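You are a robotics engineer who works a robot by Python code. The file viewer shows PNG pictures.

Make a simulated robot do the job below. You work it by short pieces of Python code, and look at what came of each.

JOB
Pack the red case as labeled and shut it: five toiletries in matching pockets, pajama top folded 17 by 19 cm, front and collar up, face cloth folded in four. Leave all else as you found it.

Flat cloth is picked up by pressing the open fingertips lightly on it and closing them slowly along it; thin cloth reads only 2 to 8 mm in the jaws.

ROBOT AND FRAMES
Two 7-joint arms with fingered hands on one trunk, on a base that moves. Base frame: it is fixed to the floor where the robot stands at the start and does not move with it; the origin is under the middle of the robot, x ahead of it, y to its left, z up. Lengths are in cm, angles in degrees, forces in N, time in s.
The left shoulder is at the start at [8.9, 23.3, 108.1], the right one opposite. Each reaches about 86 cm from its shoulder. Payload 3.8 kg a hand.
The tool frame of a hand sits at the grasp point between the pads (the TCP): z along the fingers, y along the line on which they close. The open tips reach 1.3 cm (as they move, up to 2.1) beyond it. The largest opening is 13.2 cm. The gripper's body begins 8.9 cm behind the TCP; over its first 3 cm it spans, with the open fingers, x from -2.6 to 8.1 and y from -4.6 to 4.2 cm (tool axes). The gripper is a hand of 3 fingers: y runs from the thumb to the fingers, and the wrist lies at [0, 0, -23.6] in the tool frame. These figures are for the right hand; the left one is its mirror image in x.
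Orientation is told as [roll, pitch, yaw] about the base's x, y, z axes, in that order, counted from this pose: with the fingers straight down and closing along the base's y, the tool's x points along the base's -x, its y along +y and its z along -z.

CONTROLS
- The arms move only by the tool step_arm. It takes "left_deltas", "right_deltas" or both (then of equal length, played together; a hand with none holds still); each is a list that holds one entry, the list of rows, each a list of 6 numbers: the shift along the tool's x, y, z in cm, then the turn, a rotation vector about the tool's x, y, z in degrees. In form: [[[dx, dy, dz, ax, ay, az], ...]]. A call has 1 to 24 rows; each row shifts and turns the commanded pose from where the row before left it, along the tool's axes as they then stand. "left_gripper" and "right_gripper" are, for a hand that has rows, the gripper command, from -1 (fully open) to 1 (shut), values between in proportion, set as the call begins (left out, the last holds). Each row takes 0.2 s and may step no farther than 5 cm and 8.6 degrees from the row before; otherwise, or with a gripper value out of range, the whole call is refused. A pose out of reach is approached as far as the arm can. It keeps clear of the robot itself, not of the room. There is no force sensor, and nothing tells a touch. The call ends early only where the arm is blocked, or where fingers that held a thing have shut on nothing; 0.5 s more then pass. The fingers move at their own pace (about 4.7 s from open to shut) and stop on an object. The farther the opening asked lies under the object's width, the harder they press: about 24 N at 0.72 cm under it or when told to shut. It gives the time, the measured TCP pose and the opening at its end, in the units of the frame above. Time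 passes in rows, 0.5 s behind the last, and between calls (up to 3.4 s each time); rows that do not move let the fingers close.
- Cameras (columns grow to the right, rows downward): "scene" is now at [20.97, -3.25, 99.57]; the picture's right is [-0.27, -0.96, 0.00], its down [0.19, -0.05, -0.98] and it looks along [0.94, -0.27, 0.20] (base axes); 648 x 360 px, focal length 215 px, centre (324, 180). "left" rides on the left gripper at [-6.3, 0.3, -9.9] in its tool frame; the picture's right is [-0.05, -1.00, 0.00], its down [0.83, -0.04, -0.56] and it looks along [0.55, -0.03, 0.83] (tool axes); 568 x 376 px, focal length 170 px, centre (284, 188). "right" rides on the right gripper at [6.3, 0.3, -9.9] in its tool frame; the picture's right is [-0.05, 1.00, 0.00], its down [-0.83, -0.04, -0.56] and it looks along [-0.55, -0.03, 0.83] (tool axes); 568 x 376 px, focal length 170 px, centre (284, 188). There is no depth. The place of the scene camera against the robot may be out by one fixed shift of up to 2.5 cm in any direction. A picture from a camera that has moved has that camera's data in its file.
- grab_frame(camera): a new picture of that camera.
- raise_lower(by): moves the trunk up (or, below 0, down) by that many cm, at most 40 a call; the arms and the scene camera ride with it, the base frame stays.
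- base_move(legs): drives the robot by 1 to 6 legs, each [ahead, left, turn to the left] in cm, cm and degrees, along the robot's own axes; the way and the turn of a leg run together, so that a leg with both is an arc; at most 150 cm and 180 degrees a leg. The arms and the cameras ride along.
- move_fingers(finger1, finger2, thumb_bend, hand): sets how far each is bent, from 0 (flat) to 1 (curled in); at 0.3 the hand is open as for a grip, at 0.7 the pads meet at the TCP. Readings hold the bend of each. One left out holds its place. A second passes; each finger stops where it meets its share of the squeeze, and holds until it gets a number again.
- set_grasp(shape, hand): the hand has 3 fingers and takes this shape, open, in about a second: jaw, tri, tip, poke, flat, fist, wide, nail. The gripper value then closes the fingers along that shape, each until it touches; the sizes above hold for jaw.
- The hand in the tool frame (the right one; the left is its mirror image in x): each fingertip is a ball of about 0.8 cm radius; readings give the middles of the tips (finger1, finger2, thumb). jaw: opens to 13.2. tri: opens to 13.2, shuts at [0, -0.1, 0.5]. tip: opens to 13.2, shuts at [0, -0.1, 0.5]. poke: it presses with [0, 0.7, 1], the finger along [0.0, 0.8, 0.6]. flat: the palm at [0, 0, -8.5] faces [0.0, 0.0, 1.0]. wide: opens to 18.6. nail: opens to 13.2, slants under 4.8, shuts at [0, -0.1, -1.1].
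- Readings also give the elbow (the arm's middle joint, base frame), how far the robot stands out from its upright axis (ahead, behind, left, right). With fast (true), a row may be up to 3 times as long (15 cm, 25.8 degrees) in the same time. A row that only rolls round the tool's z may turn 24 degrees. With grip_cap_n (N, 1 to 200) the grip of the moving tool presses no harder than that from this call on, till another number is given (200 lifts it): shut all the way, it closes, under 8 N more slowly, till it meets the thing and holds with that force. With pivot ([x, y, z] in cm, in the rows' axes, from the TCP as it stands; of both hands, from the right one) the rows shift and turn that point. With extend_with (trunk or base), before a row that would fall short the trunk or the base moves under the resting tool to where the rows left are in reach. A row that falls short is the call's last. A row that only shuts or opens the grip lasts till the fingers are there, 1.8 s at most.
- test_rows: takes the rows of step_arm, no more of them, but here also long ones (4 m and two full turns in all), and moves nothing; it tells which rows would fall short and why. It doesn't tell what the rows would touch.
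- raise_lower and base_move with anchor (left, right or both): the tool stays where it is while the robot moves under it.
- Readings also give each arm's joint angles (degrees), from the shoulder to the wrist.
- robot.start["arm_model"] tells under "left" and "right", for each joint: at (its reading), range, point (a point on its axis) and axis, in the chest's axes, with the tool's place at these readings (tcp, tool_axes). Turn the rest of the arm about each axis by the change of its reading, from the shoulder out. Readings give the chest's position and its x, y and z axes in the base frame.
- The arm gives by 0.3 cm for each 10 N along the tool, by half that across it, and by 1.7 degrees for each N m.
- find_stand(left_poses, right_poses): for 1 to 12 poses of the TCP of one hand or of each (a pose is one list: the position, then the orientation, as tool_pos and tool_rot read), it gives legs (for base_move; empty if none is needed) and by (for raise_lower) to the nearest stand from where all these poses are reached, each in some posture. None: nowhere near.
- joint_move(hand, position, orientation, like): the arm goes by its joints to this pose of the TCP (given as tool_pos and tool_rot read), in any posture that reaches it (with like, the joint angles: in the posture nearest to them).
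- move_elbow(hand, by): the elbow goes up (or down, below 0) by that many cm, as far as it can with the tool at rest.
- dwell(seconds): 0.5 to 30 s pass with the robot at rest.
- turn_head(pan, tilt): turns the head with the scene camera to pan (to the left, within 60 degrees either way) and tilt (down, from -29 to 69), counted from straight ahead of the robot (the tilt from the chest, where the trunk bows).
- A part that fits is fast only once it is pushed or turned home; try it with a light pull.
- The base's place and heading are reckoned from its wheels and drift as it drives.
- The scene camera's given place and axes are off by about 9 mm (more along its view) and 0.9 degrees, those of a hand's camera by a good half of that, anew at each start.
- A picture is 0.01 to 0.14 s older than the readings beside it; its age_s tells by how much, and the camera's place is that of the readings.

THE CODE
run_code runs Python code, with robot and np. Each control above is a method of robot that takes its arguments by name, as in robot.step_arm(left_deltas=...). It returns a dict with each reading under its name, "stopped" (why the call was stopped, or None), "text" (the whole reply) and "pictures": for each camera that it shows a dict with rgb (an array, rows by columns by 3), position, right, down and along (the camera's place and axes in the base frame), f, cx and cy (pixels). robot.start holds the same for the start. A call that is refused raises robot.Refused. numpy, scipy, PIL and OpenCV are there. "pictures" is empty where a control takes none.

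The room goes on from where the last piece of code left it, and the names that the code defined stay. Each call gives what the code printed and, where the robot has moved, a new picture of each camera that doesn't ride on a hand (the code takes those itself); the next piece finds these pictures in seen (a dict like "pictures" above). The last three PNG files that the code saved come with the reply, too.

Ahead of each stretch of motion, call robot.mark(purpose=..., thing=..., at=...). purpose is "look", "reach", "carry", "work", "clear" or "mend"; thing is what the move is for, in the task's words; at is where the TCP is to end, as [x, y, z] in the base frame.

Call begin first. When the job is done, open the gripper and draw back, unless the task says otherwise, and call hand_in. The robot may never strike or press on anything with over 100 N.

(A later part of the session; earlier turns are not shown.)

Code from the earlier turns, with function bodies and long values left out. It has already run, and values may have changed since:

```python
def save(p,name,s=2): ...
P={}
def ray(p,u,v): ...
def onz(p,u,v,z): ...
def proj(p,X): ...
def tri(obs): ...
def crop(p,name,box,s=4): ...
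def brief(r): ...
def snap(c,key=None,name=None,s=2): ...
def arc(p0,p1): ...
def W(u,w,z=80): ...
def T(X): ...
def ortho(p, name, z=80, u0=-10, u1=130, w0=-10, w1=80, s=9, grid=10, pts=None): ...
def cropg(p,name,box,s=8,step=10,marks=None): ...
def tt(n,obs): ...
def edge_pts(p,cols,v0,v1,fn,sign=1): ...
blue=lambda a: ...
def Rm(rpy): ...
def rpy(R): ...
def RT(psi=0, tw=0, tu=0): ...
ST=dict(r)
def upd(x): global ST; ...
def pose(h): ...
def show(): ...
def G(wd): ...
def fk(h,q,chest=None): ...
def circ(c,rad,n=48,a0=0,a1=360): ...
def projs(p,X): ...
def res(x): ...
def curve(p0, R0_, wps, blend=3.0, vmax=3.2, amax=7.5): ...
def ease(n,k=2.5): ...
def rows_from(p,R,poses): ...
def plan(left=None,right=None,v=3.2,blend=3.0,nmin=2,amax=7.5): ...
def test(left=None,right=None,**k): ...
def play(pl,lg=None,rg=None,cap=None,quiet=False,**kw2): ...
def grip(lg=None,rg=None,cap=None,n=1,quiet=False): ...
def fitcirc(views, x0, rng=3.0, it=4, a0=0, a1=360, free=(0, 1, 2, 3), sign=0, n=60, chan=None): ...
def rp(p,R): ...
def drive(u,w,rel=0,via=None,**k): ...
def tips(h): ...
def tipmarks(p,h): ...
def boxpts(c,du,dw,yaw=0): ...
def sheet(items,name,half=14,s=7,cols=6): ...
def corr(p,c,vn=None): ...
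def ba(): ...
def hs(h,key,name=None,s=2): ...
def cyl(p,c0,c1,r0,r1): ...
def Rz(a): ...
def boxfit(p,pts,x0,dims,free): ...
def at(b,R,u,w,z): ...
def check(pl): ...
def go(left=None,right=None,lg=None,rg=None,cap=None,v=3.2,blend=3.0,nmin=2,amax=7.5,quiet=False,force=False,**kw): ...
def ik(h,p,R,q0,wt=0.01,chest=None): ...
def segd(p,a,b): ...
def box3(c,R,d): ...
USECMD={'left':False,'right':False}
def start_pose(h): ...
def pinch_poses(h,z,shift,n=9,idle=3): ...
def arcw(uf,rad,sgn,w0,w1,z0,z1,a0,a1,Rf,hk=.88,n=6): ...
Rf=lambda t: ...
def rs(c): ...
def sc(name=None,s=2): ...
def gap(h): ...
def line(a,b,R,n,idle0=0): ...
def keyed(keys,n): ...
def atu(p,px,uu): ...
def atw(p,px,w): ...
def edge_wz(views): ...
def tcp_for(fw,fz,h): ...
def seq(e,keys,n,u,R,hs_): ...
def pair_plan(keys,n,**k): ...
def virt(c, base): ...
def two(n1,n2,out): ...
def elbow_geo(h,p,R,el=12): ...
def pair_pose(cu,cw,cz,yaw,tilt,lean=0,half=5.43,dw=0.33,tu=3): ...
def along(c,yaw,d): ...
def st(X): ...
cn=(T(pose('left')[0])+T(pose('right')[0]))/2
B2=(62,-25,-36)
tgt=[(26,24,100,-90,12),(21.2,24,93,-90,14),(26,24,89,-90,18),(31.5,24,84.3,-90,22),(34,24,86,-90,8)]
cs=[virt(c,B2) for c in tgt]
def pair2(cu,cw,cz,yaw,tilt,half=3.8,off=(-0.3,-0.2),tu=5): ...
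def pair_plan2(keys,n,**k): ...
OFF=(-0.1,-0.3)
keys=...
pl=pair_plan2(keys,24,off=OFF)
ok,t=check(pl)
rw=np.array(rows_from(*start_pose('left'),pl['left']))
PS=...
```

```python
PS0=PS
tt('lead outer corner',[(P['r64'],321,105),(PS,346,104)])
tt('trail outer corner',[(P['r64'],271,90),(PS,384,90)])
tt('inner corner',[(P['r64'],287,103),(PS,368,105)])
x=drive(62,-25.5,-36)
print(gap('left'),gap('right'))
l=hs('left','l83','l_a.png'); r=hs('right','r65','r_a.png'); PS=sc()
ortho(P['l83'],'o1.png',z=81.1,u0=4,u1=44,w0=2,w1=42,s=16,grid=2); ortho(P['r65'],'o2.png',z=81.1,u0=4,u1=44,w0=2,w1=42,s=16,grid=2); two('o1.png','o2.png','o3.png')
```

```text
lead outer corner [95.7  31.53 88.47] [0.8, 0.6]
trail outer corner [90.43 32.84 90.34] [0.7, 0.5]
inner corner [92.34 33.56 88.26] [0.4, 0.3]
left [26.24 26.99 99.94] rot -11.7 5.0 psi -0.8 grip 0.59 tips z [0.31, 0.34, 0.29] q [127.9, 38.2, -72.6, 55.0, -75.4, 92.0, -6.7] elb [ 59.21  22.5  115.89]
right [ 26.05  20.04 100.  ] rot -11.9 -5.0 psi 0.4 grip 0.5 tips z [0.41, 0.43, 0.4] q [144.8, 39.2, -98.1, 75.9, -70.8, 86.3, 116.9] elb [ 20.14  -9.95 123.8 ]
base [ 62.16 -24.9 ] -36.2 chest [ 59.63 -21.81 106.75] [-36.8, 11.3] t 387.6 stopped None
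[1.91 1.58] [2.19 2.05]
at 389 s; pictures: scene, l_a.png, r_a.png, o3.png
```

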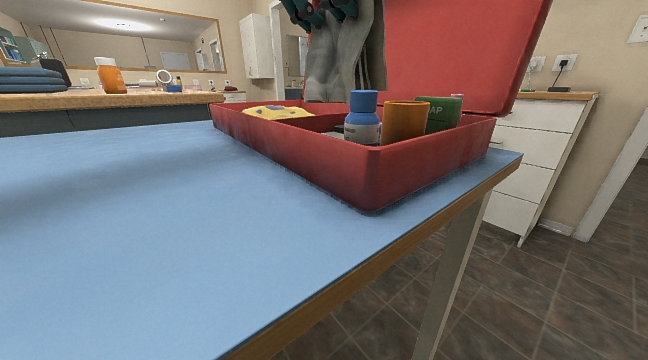

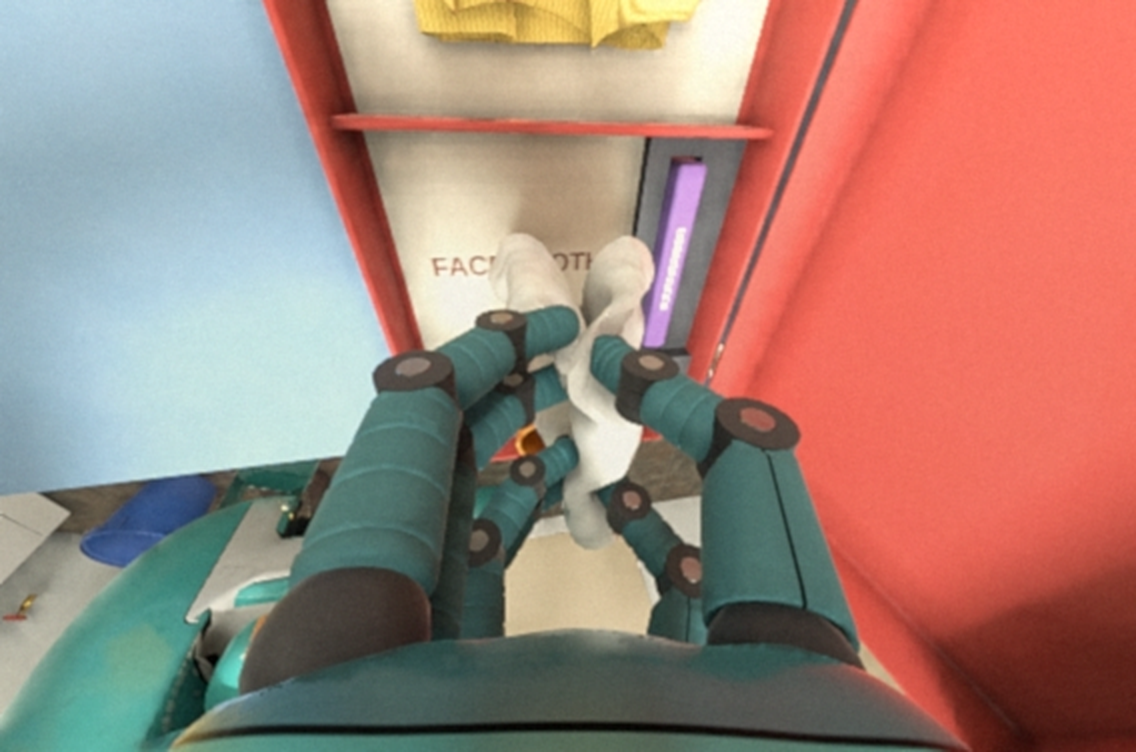

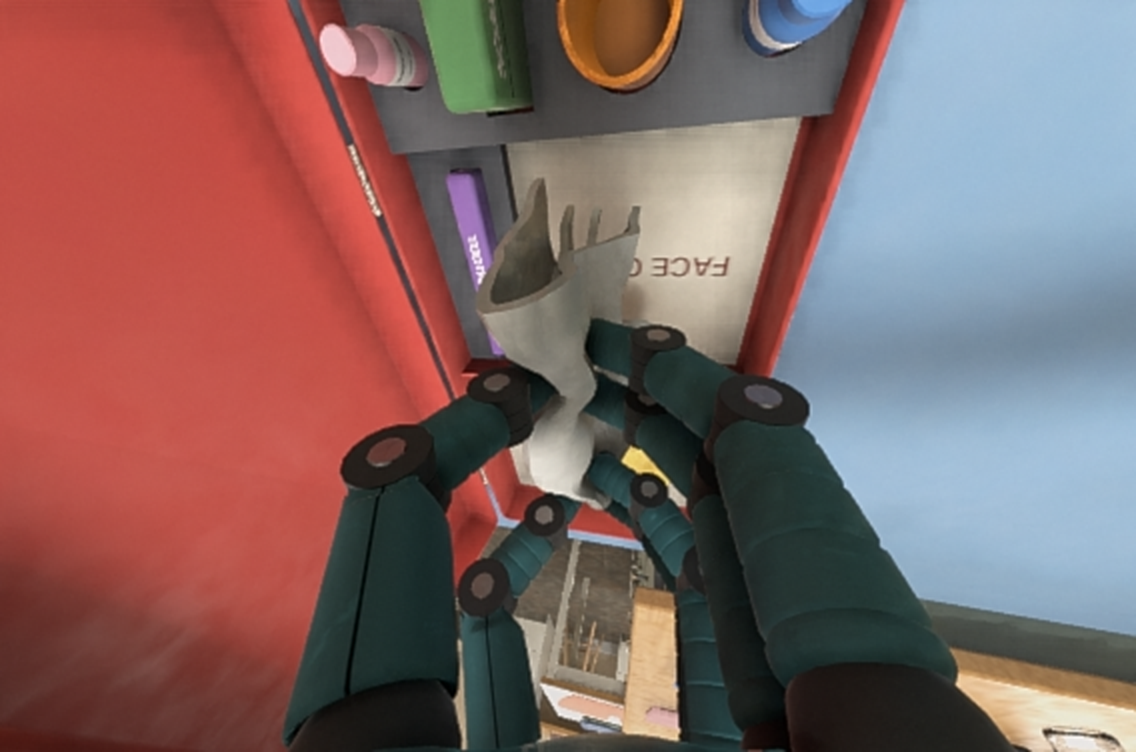

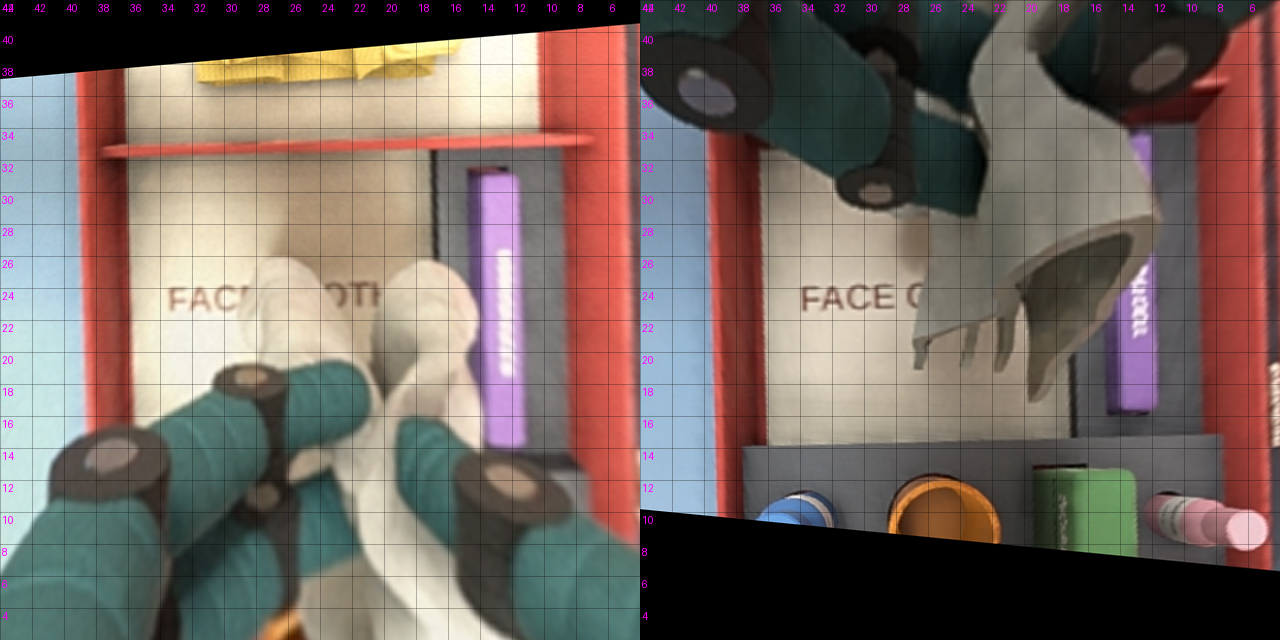

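```python
OFF=(0.1,-0.33)
print([T(pair2(26.15,23.5,99.97,-90.3,12,off=OFF)[h][0]) for h in ['left','right']])
k1=[(0,26.15,23.5,99.97,-90.3,12),(2,25.3,23.6,99.6,-90,15),(8,20,24,96,-88.7,35),(11,18.8,24,93.6,-88.5,40)]
k2=[(0,18.8,24,93.6,-88.5,40),(3,20.2,24,92.3,-88.5,39),(7,23.6,24,90.9,-88.5,34),(11,27.4,24,88.2,-88.5,26),(15,30.3,24,85,-88.5,18)]
pa=pair_plan2(k1,11,off=OFF); pb=pair_plan2(k2,15,off=OFF)
ok,t=check({h:pa[h]+pb[h] for h in pa}); print(t)
if ok:
    play(pa,cap=20)
    print(gap('left'),gap('right'))
    l=hs('left','l84','l_a.png'); r=hs('right','r66','r_a.png'); PS=sc('s_a.png')
```

```text
[array([26.23, 26.97, 99.97]), array([26.07, 20.03, 99.97])]
every row is in reach
left rows 11 err(uwz) [-0.16 -0.07  0.07]
right rows 11 err(uwz) [-0.09 -0.04  0.03]
left [18.84 27.4  93.67] rot -40.2 4.6 psi -0.4 grip 0.56 tips z [0.32, 0.34, 0.29] q [112.4, 44.4, -67.9, 73.2, -85.5, 55.9, 0.0] elb [ 63.71  25.86 108.51]
right [18.51 20.49 93.63] rot -40.3 -4.7 psi 3.3 grip 0.47 tips z [0.43, 0.5, 0.4] q [143.7, 32.8, -112.4, 82.9, -93.1, 84.4, 127.7] elb [ 22.15  -7.38 122.  ]
base [ 62.13 -24.9 ] -36.2 chest [ 59.58 -21.83 106.74] [-36.8, 11.3] t 391.8 stopped None
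[1.86 1.65] [2.07 1.94]
at 392 s; pictures: scene, l_a.png, r_a.png, s_a.png
```

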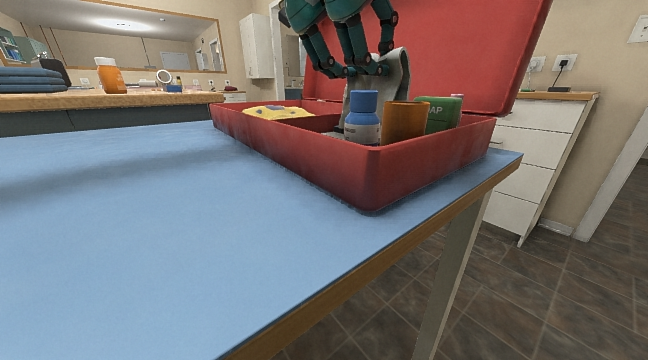

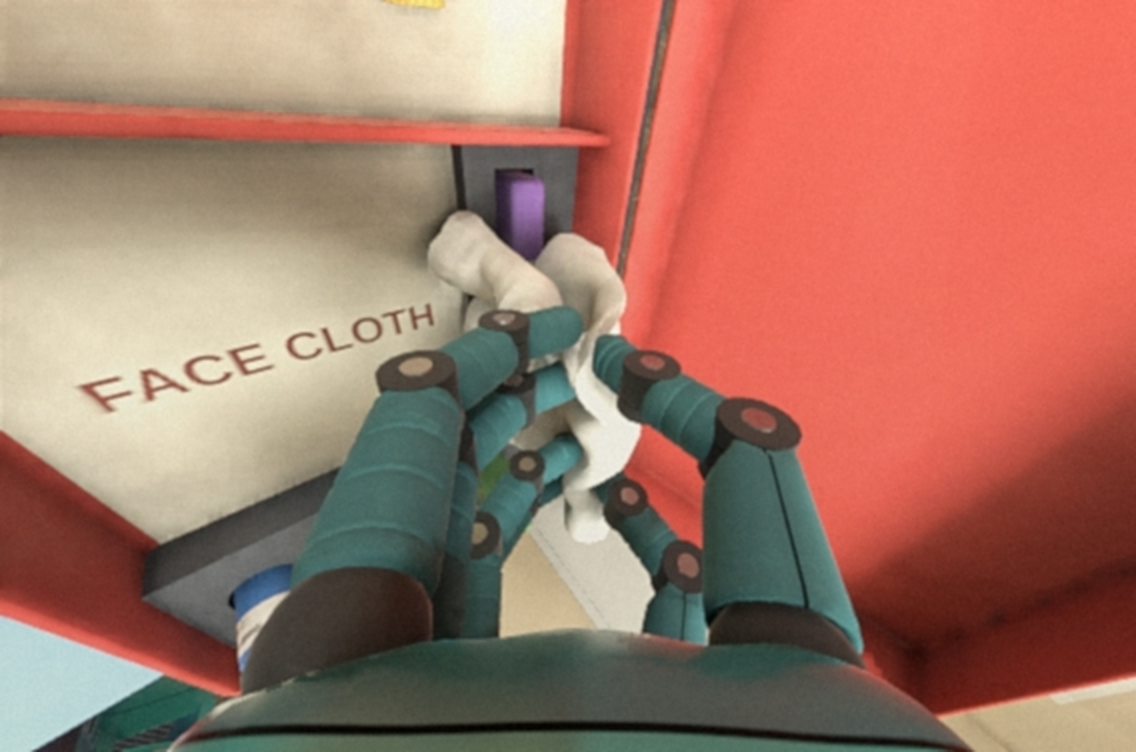

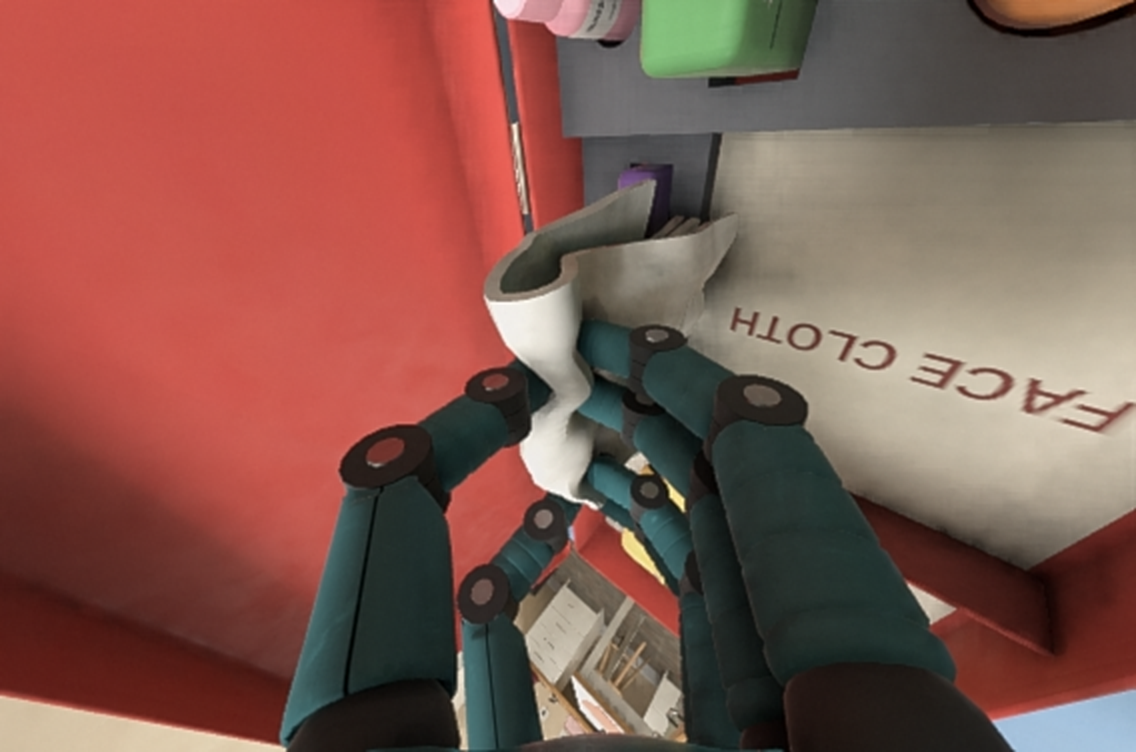

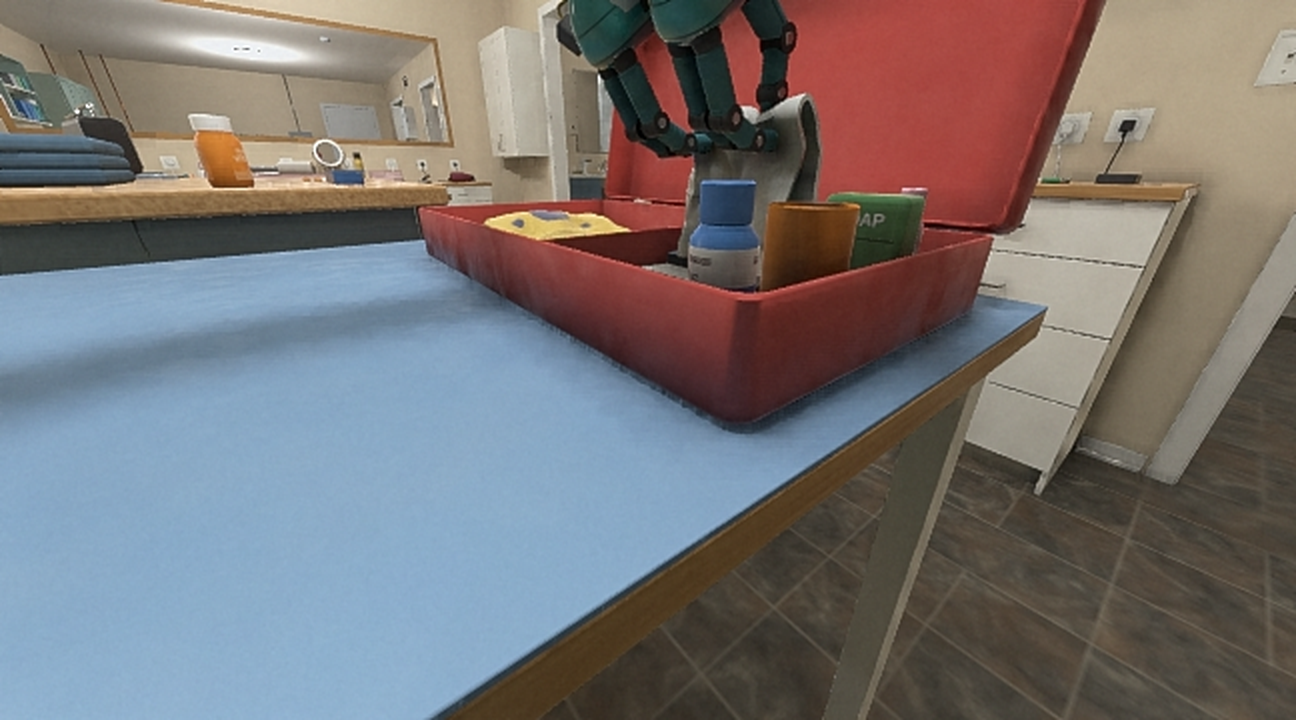

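```python
k2=[(0,18.8,24,93.6,-88.5,40),(3,20.9,24,92.8,-88.5,39),(7,24.4,24,91.0,-88.5,35),(11,28,24,88.2,-88.5,27),(15,30.6,24,85.1,-88.5,19)]
pb=pair_plan2(k2,15,off=OFF); ok,t=check(pb); print(t)
if ok:
    play(pb,cap=20)
    print(gap('left'),gap('right'))
    l=hs('left','l85','l_a.png'); r=hs('right','r67','r_a.png'); PS=sc('s_a.png')
```

```text
every row is in reach
left rows 15 err(uwz) [ 0.1   0.01 -0.03]
right rows 15 err(uwz) [0.05 0.01 0.11]
left [30.9  27.48 85.07] rot -18.8 5.0 psi 0.7 grip 0.5 tips z [0.42, 0.34, 0.35] q [109.3, 52.7, -73.9, 84.1, -84.2, 69.6, 2.7] elb [ 68.33  27.35 108.  ]
right [30.45 20.54 85.21] rot -19.1 -5.0 psi 2.3 grip 0.47 tips z [0.45, 0.53, 0.33] q [135.9, 28.5, -104.2, 83.5, -84.5, 76.2, 133.4] elb [ 22.55  -5.11 117.59]
base [ 62.12 -24.9 ] -36.2 chest [ 59.58 -21.83 106.74] [-36.8, 11.3] t 395.6 stopped None
[1.82 1.56] [1.97 1.78]
at 396 s; pictures: scene, l_a.png, r_a.png, s_a.png
```

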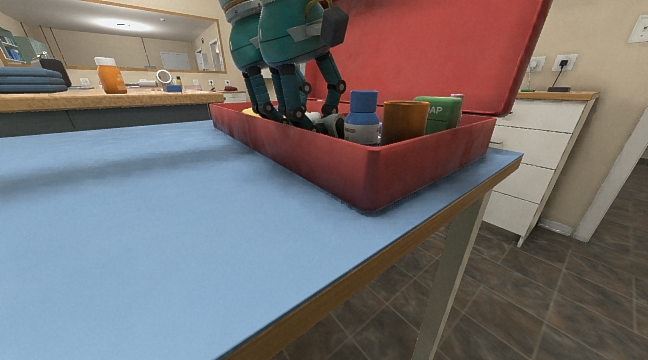

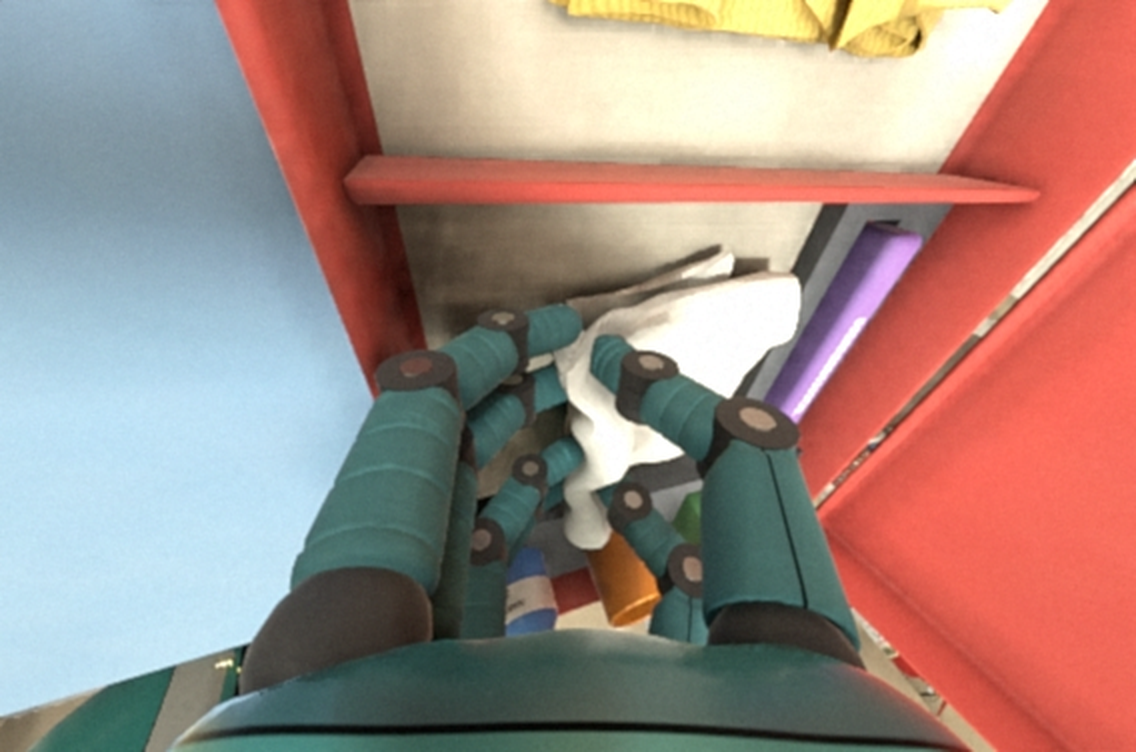

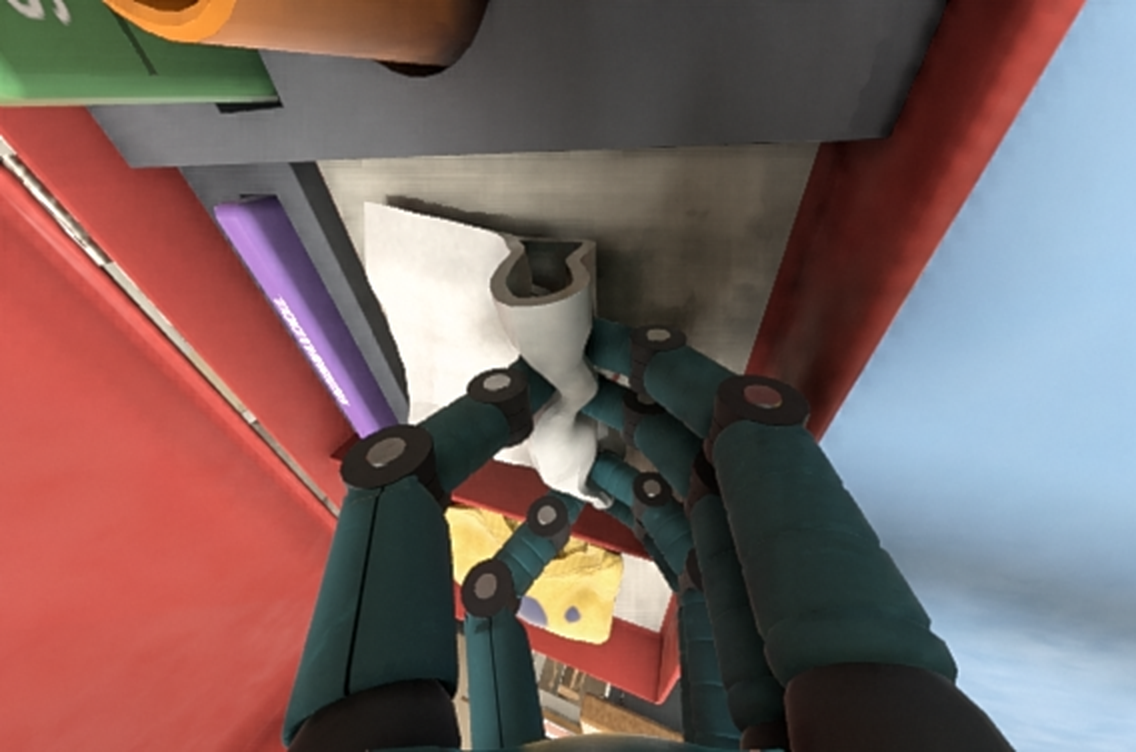

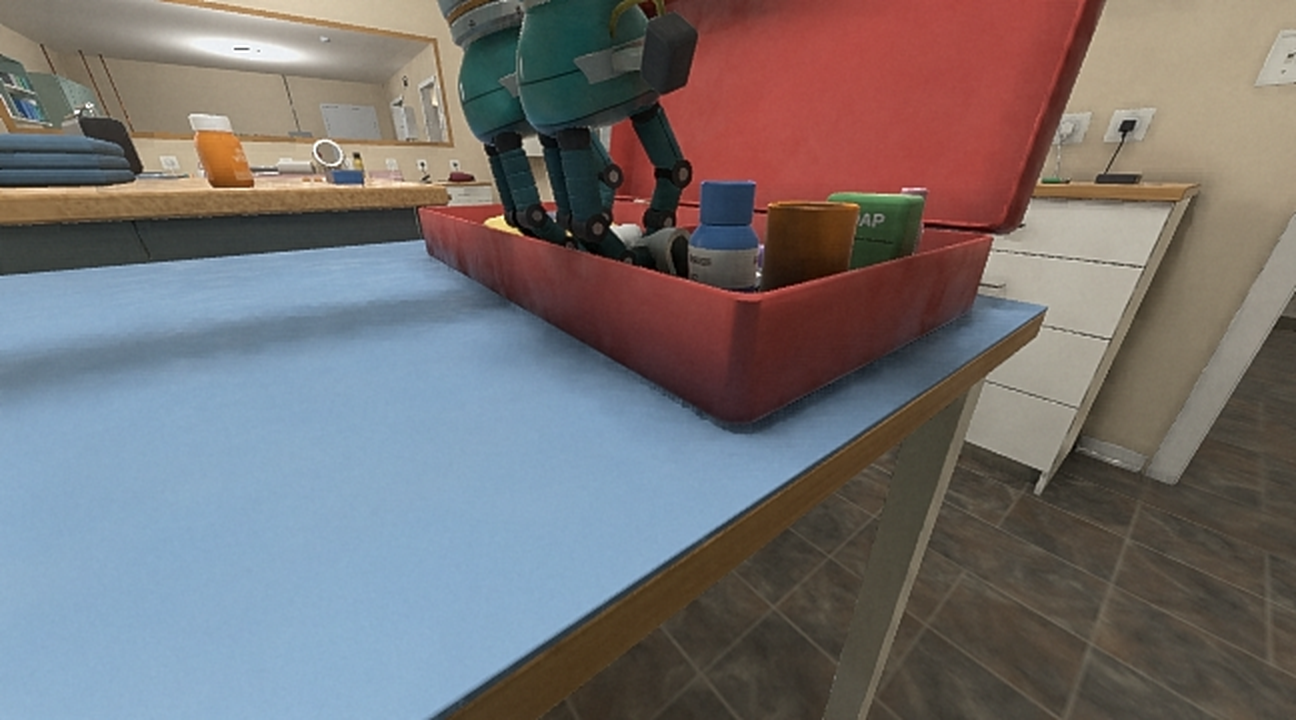

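```python
L_,R_=P['l85'],P['r67']
print('wall top outer',T(onz(L_,150,100,85.6)),T(onz(R_,470,120,85.6)),'foot',T(onz(L_,205,130,81.1)),T(onz(R_,395,120,81.1)))
print('free edge: top corner',T(onz(R_,182,101,82.6)),'tubes',T(onz(L_,363,124,81.6)),T(onz(L_,398,140,83.2)))
robot.mark(purpose='clear',thing='face cloth',at=W(33,27.5,98).tolist())
k3=[(0,30.6,24,85.1,-88.5,19),(2,30.8,24,85.1,-88.5,18),(5,31.4,24,85.5,-88.5,14),(8,32.5,24,86.7,-88.5,9),(11,34.8,24,87.6,-88.5,3),(14,35.6,24,91,-88.5,0),(19,34,24,98,-88.5,4)]
pc=pair_plan2(k3,19,off=OFF); ok,t=check(pc); print(t)
if ok:
    play(pc,lg=2.4,rg=2.4)
    l=hs('left','l86','l_a.png'); r=hs('right','r68','r_a.png'); PS=sc()
    ortho(P['l86'],'o1.png',z=82.5,u0=12,u1=40,w0=10,w1=38,s=23,grid=2); ortho(P['r68'],'o2.png',z=82.5,u0=12,u1=40,w0=10,w1=38,s=23,grid=2); two('o1.png','o2.png','o3.png')
```

```text
wall top outer [37.29 32.67 85.6 ] [37.5  15.38 85.6 ] foot [35.91 29.82 81.1 ] [36.11 16.87 81.1 ]
free edge: top corner [20.62 15.91 82.6 ] tubes [22.52 30.28 81.6 ] [19.28 29.29 83.2 ]
every row is in reach
left rows 19 err(uwz) [-0.01 -0.07 -0.04]
right rows 19 err(uwz) [-0.05  0.02 -0.02]
left [34.19 27.4  97.96] rot -3.9 4.9 psi 1.3 grip 2.39 tips z [0.53, 0.41, 0.42] q [125.8, 49.2, -74.8, 71.4, -73.5, 96.0, -0.2] elb [ 64.9   25.25 115.8 ]
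right [33.75 20.55 97.98] rot -3.7 -4.8 psi 1.4 grip 2.42 tips z [0.42, 0.51, 0.41] q [141.0, 34.9, -91.0, 76.9, -68.7, 84.9, 122.3] elb [ 21.2   -7.86 121.69]
base [ 62.12 -24.9 ] -36.2 chest [ 59.53 -21.8  106.67] [-36.8, 11.3] t 400.0 stopped None
at 400 s; pictures: scene, l_a.png, r_a.png, o3.png
```

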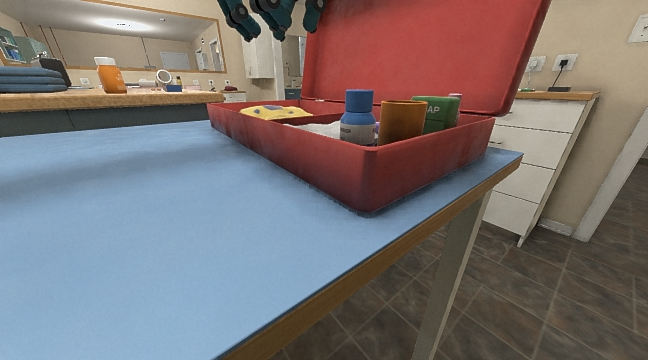

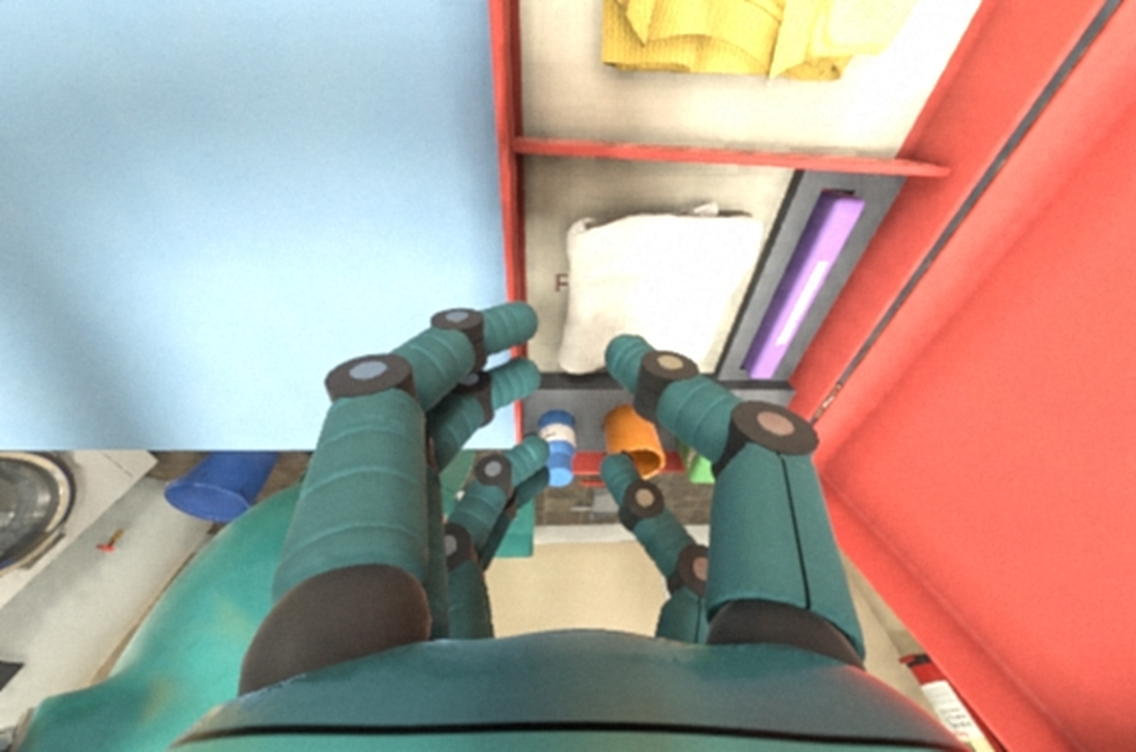

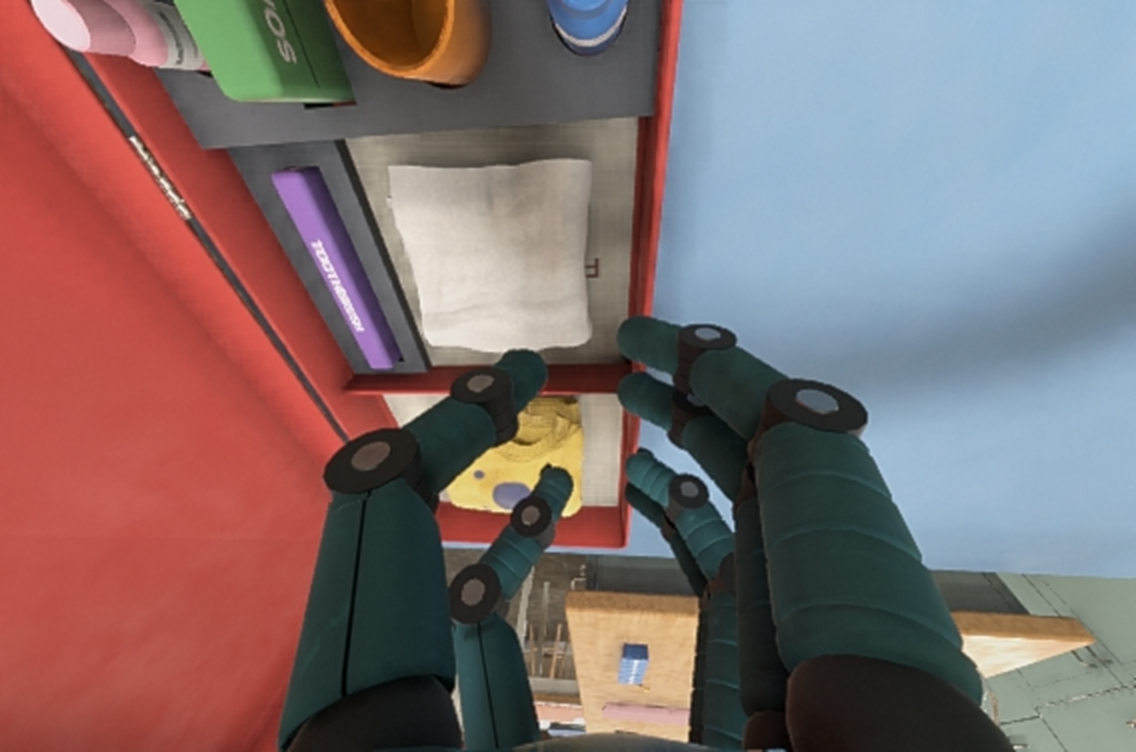

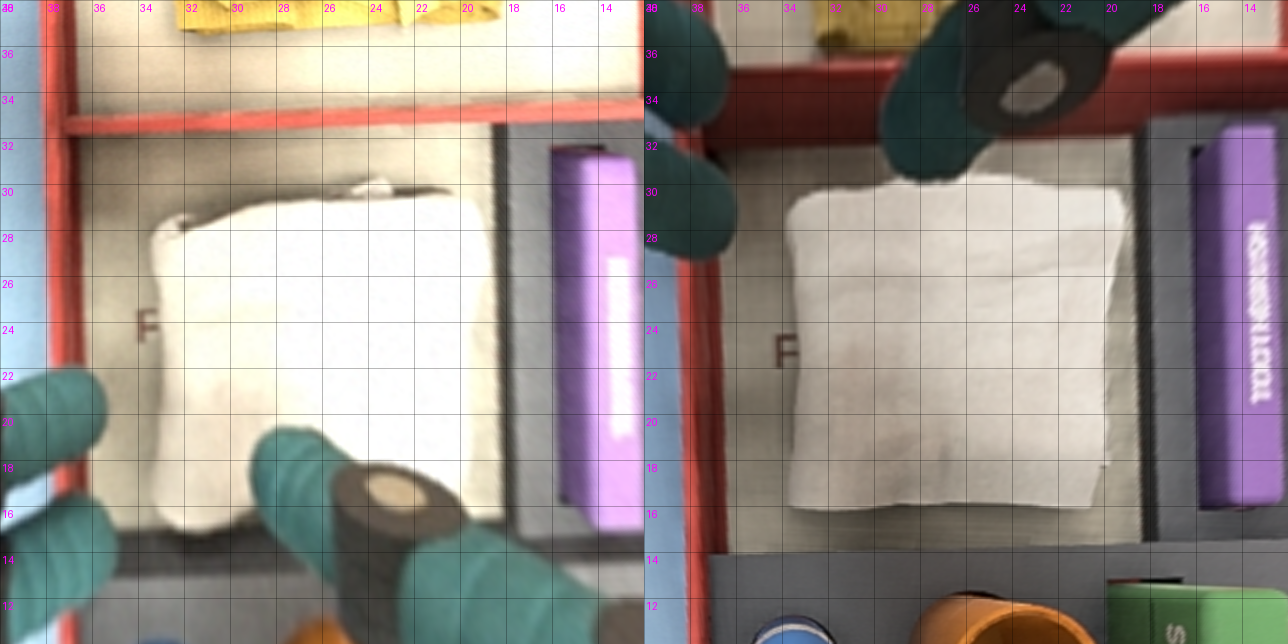

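```python
def enh(p,name,box,s=8,lo=None,hi=None,g=1.0):
    a=p['rgb'][box[1]:box[3],box[0]:box[2]].astype(float); lo=np.percentile(a,3) if lo is None else lo; hi=np.percentile(a,99.5) if hi is None else hi
    q=dict(p); b=p['rgb'].astype(float); q['rgb']=(np.clip((b-lo)/(hi-lo),0,1)**g*255).astype(np.uint8); cropg(q,name,box,s)
enh(P['l86'],'c1.png',(270,90,395,195),8,lo=120,hi=255,g=2)
enh(P['r68'],'c2.png',(180,70,310,185),8,lo=70,hi=215)
enh(P['r67'],'c3.png',(170,85,320,230),7,lo=20,hi=230)
```

```text
at 400 s; pictures: c1.png, c2.png, c3.png
```

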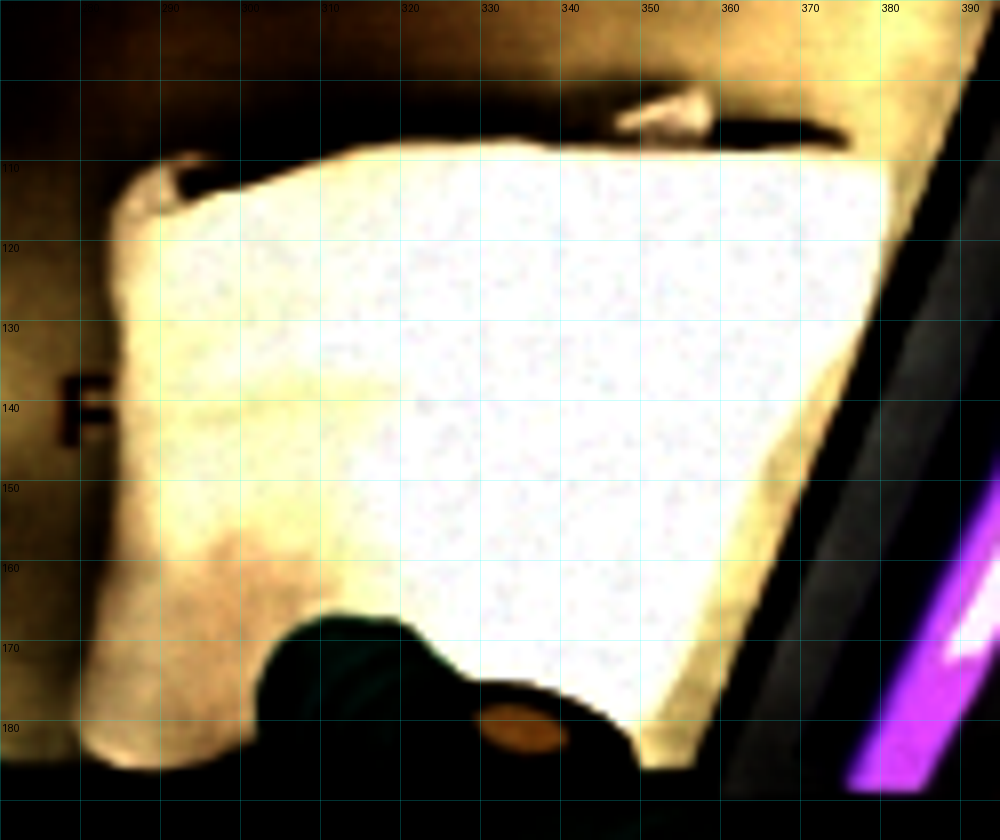

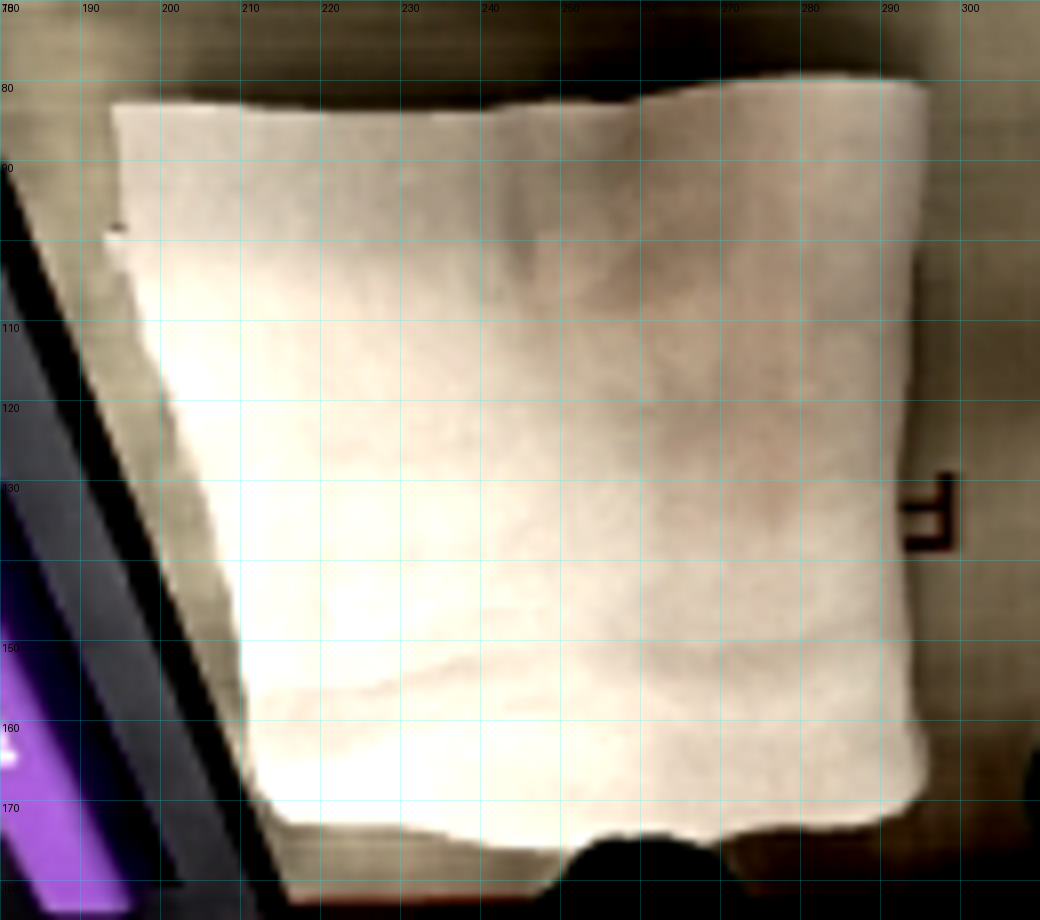

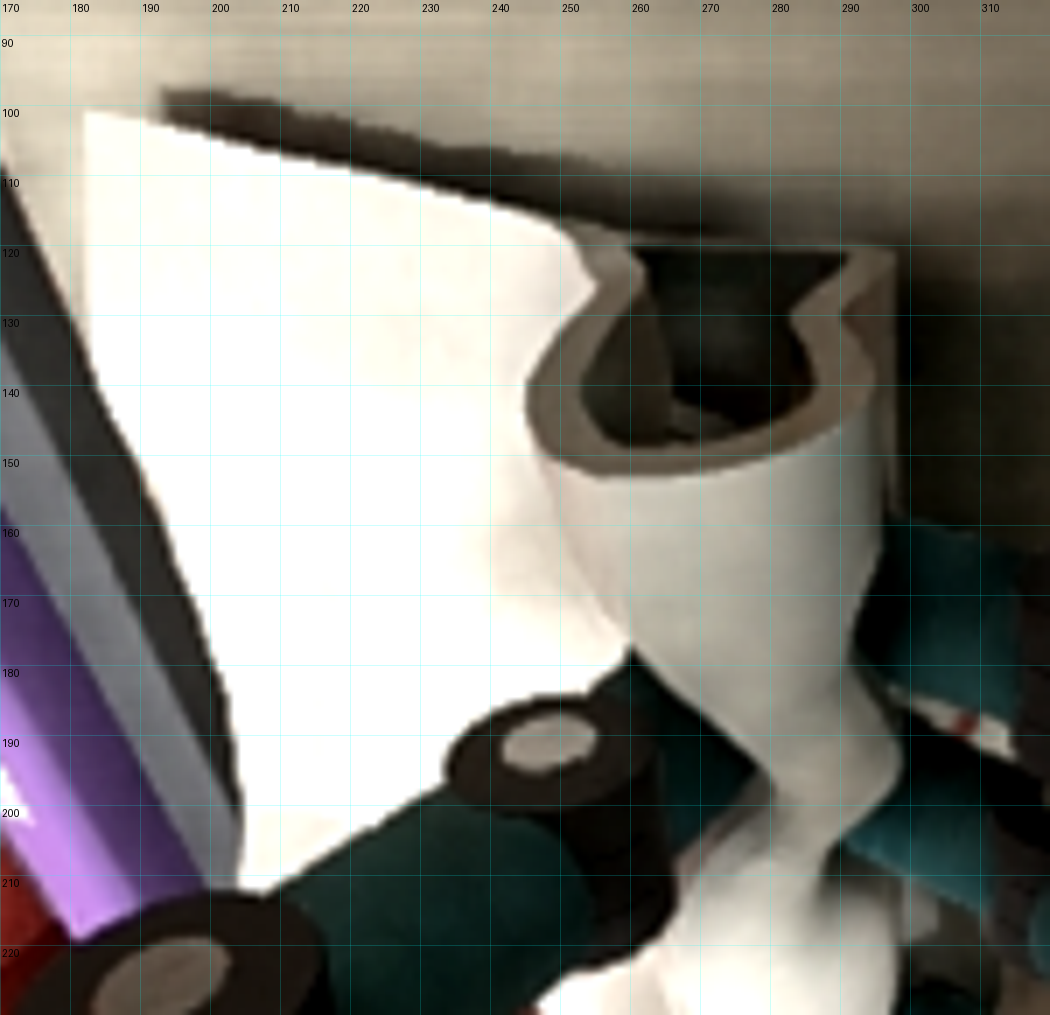

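```python
robot.mark(purpose='look',thing='lid of the red case',at=pose('left')[0].tolist())
PS1=PS
x=upd(robot.turn_head(pan=-12,tilt=-8))
print(ST['head pan, tilt'])
PS2=sc('s_a.png')
cropg(P['l82'],'c1.png',(400,170,568,376),5)
```

```text
[-12.0, 0.1]
at 401 s; pictures: scene, s_a.png, c1.png
```

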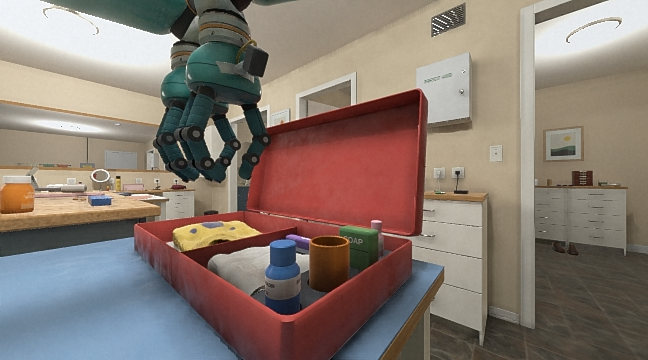

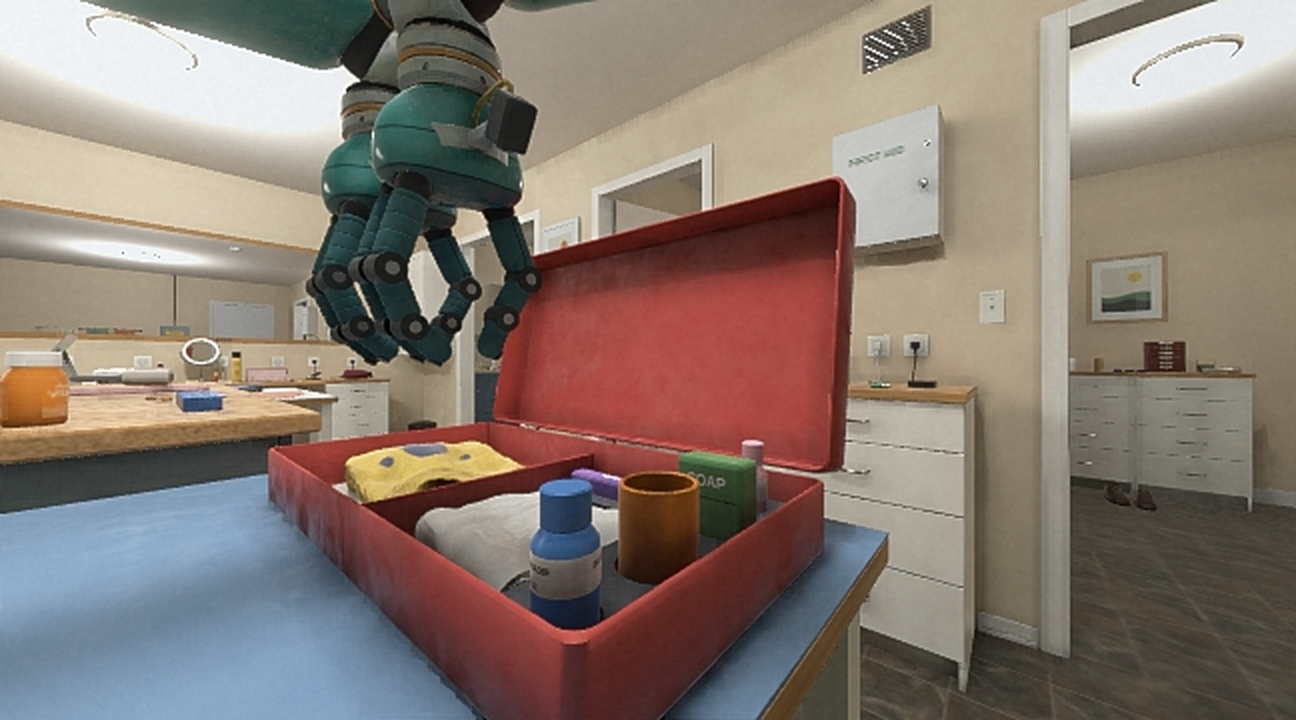

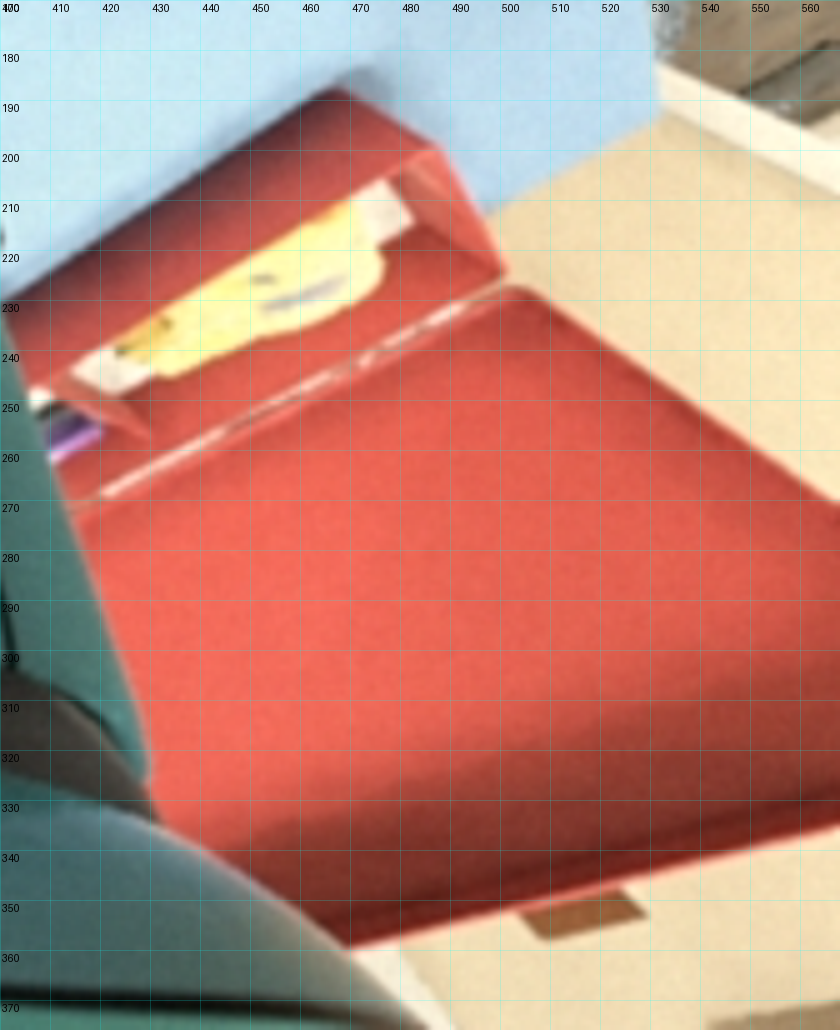

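```python
cropg(PS2,'c1.png',(160,205,400,325),5); cropg(PS2,'c2.png',(235,75,440,250),5)
print(T(PS2['position']))
for k in P:
    if k[0] in 'lr':
        try:
            px=proj(P[k],W(2,31,117)); 
            d=(W(2,31,117)-P[k]['position'])@P[k]['along']
            if d>0 and 0<px[0]<568 and 0<px[1]<376: print(k,px.round(),T(P[k]['position']))
        except Exception as e: pass
```

```text
[46.08 -7.61 96.47]
r0 [350. 303.] [-23.91  46.28 128.56]
r2 [191. 327.] [ 21.8   -6.66 128.56]
l25 [529.  76.] [ 73.59  28.33 111.16]
l63 [384. 339.] [ 90.75 -10.85  85.56]
l64 [378. 346.] [90.78 -8.22 87.58]
l65 [379. 338.] [ 90.54 -10.35  87.38]
l82 [519. 363.] [106.37  44.36 109.53]
at 401 s; pictures: c1.png, c2.png
```

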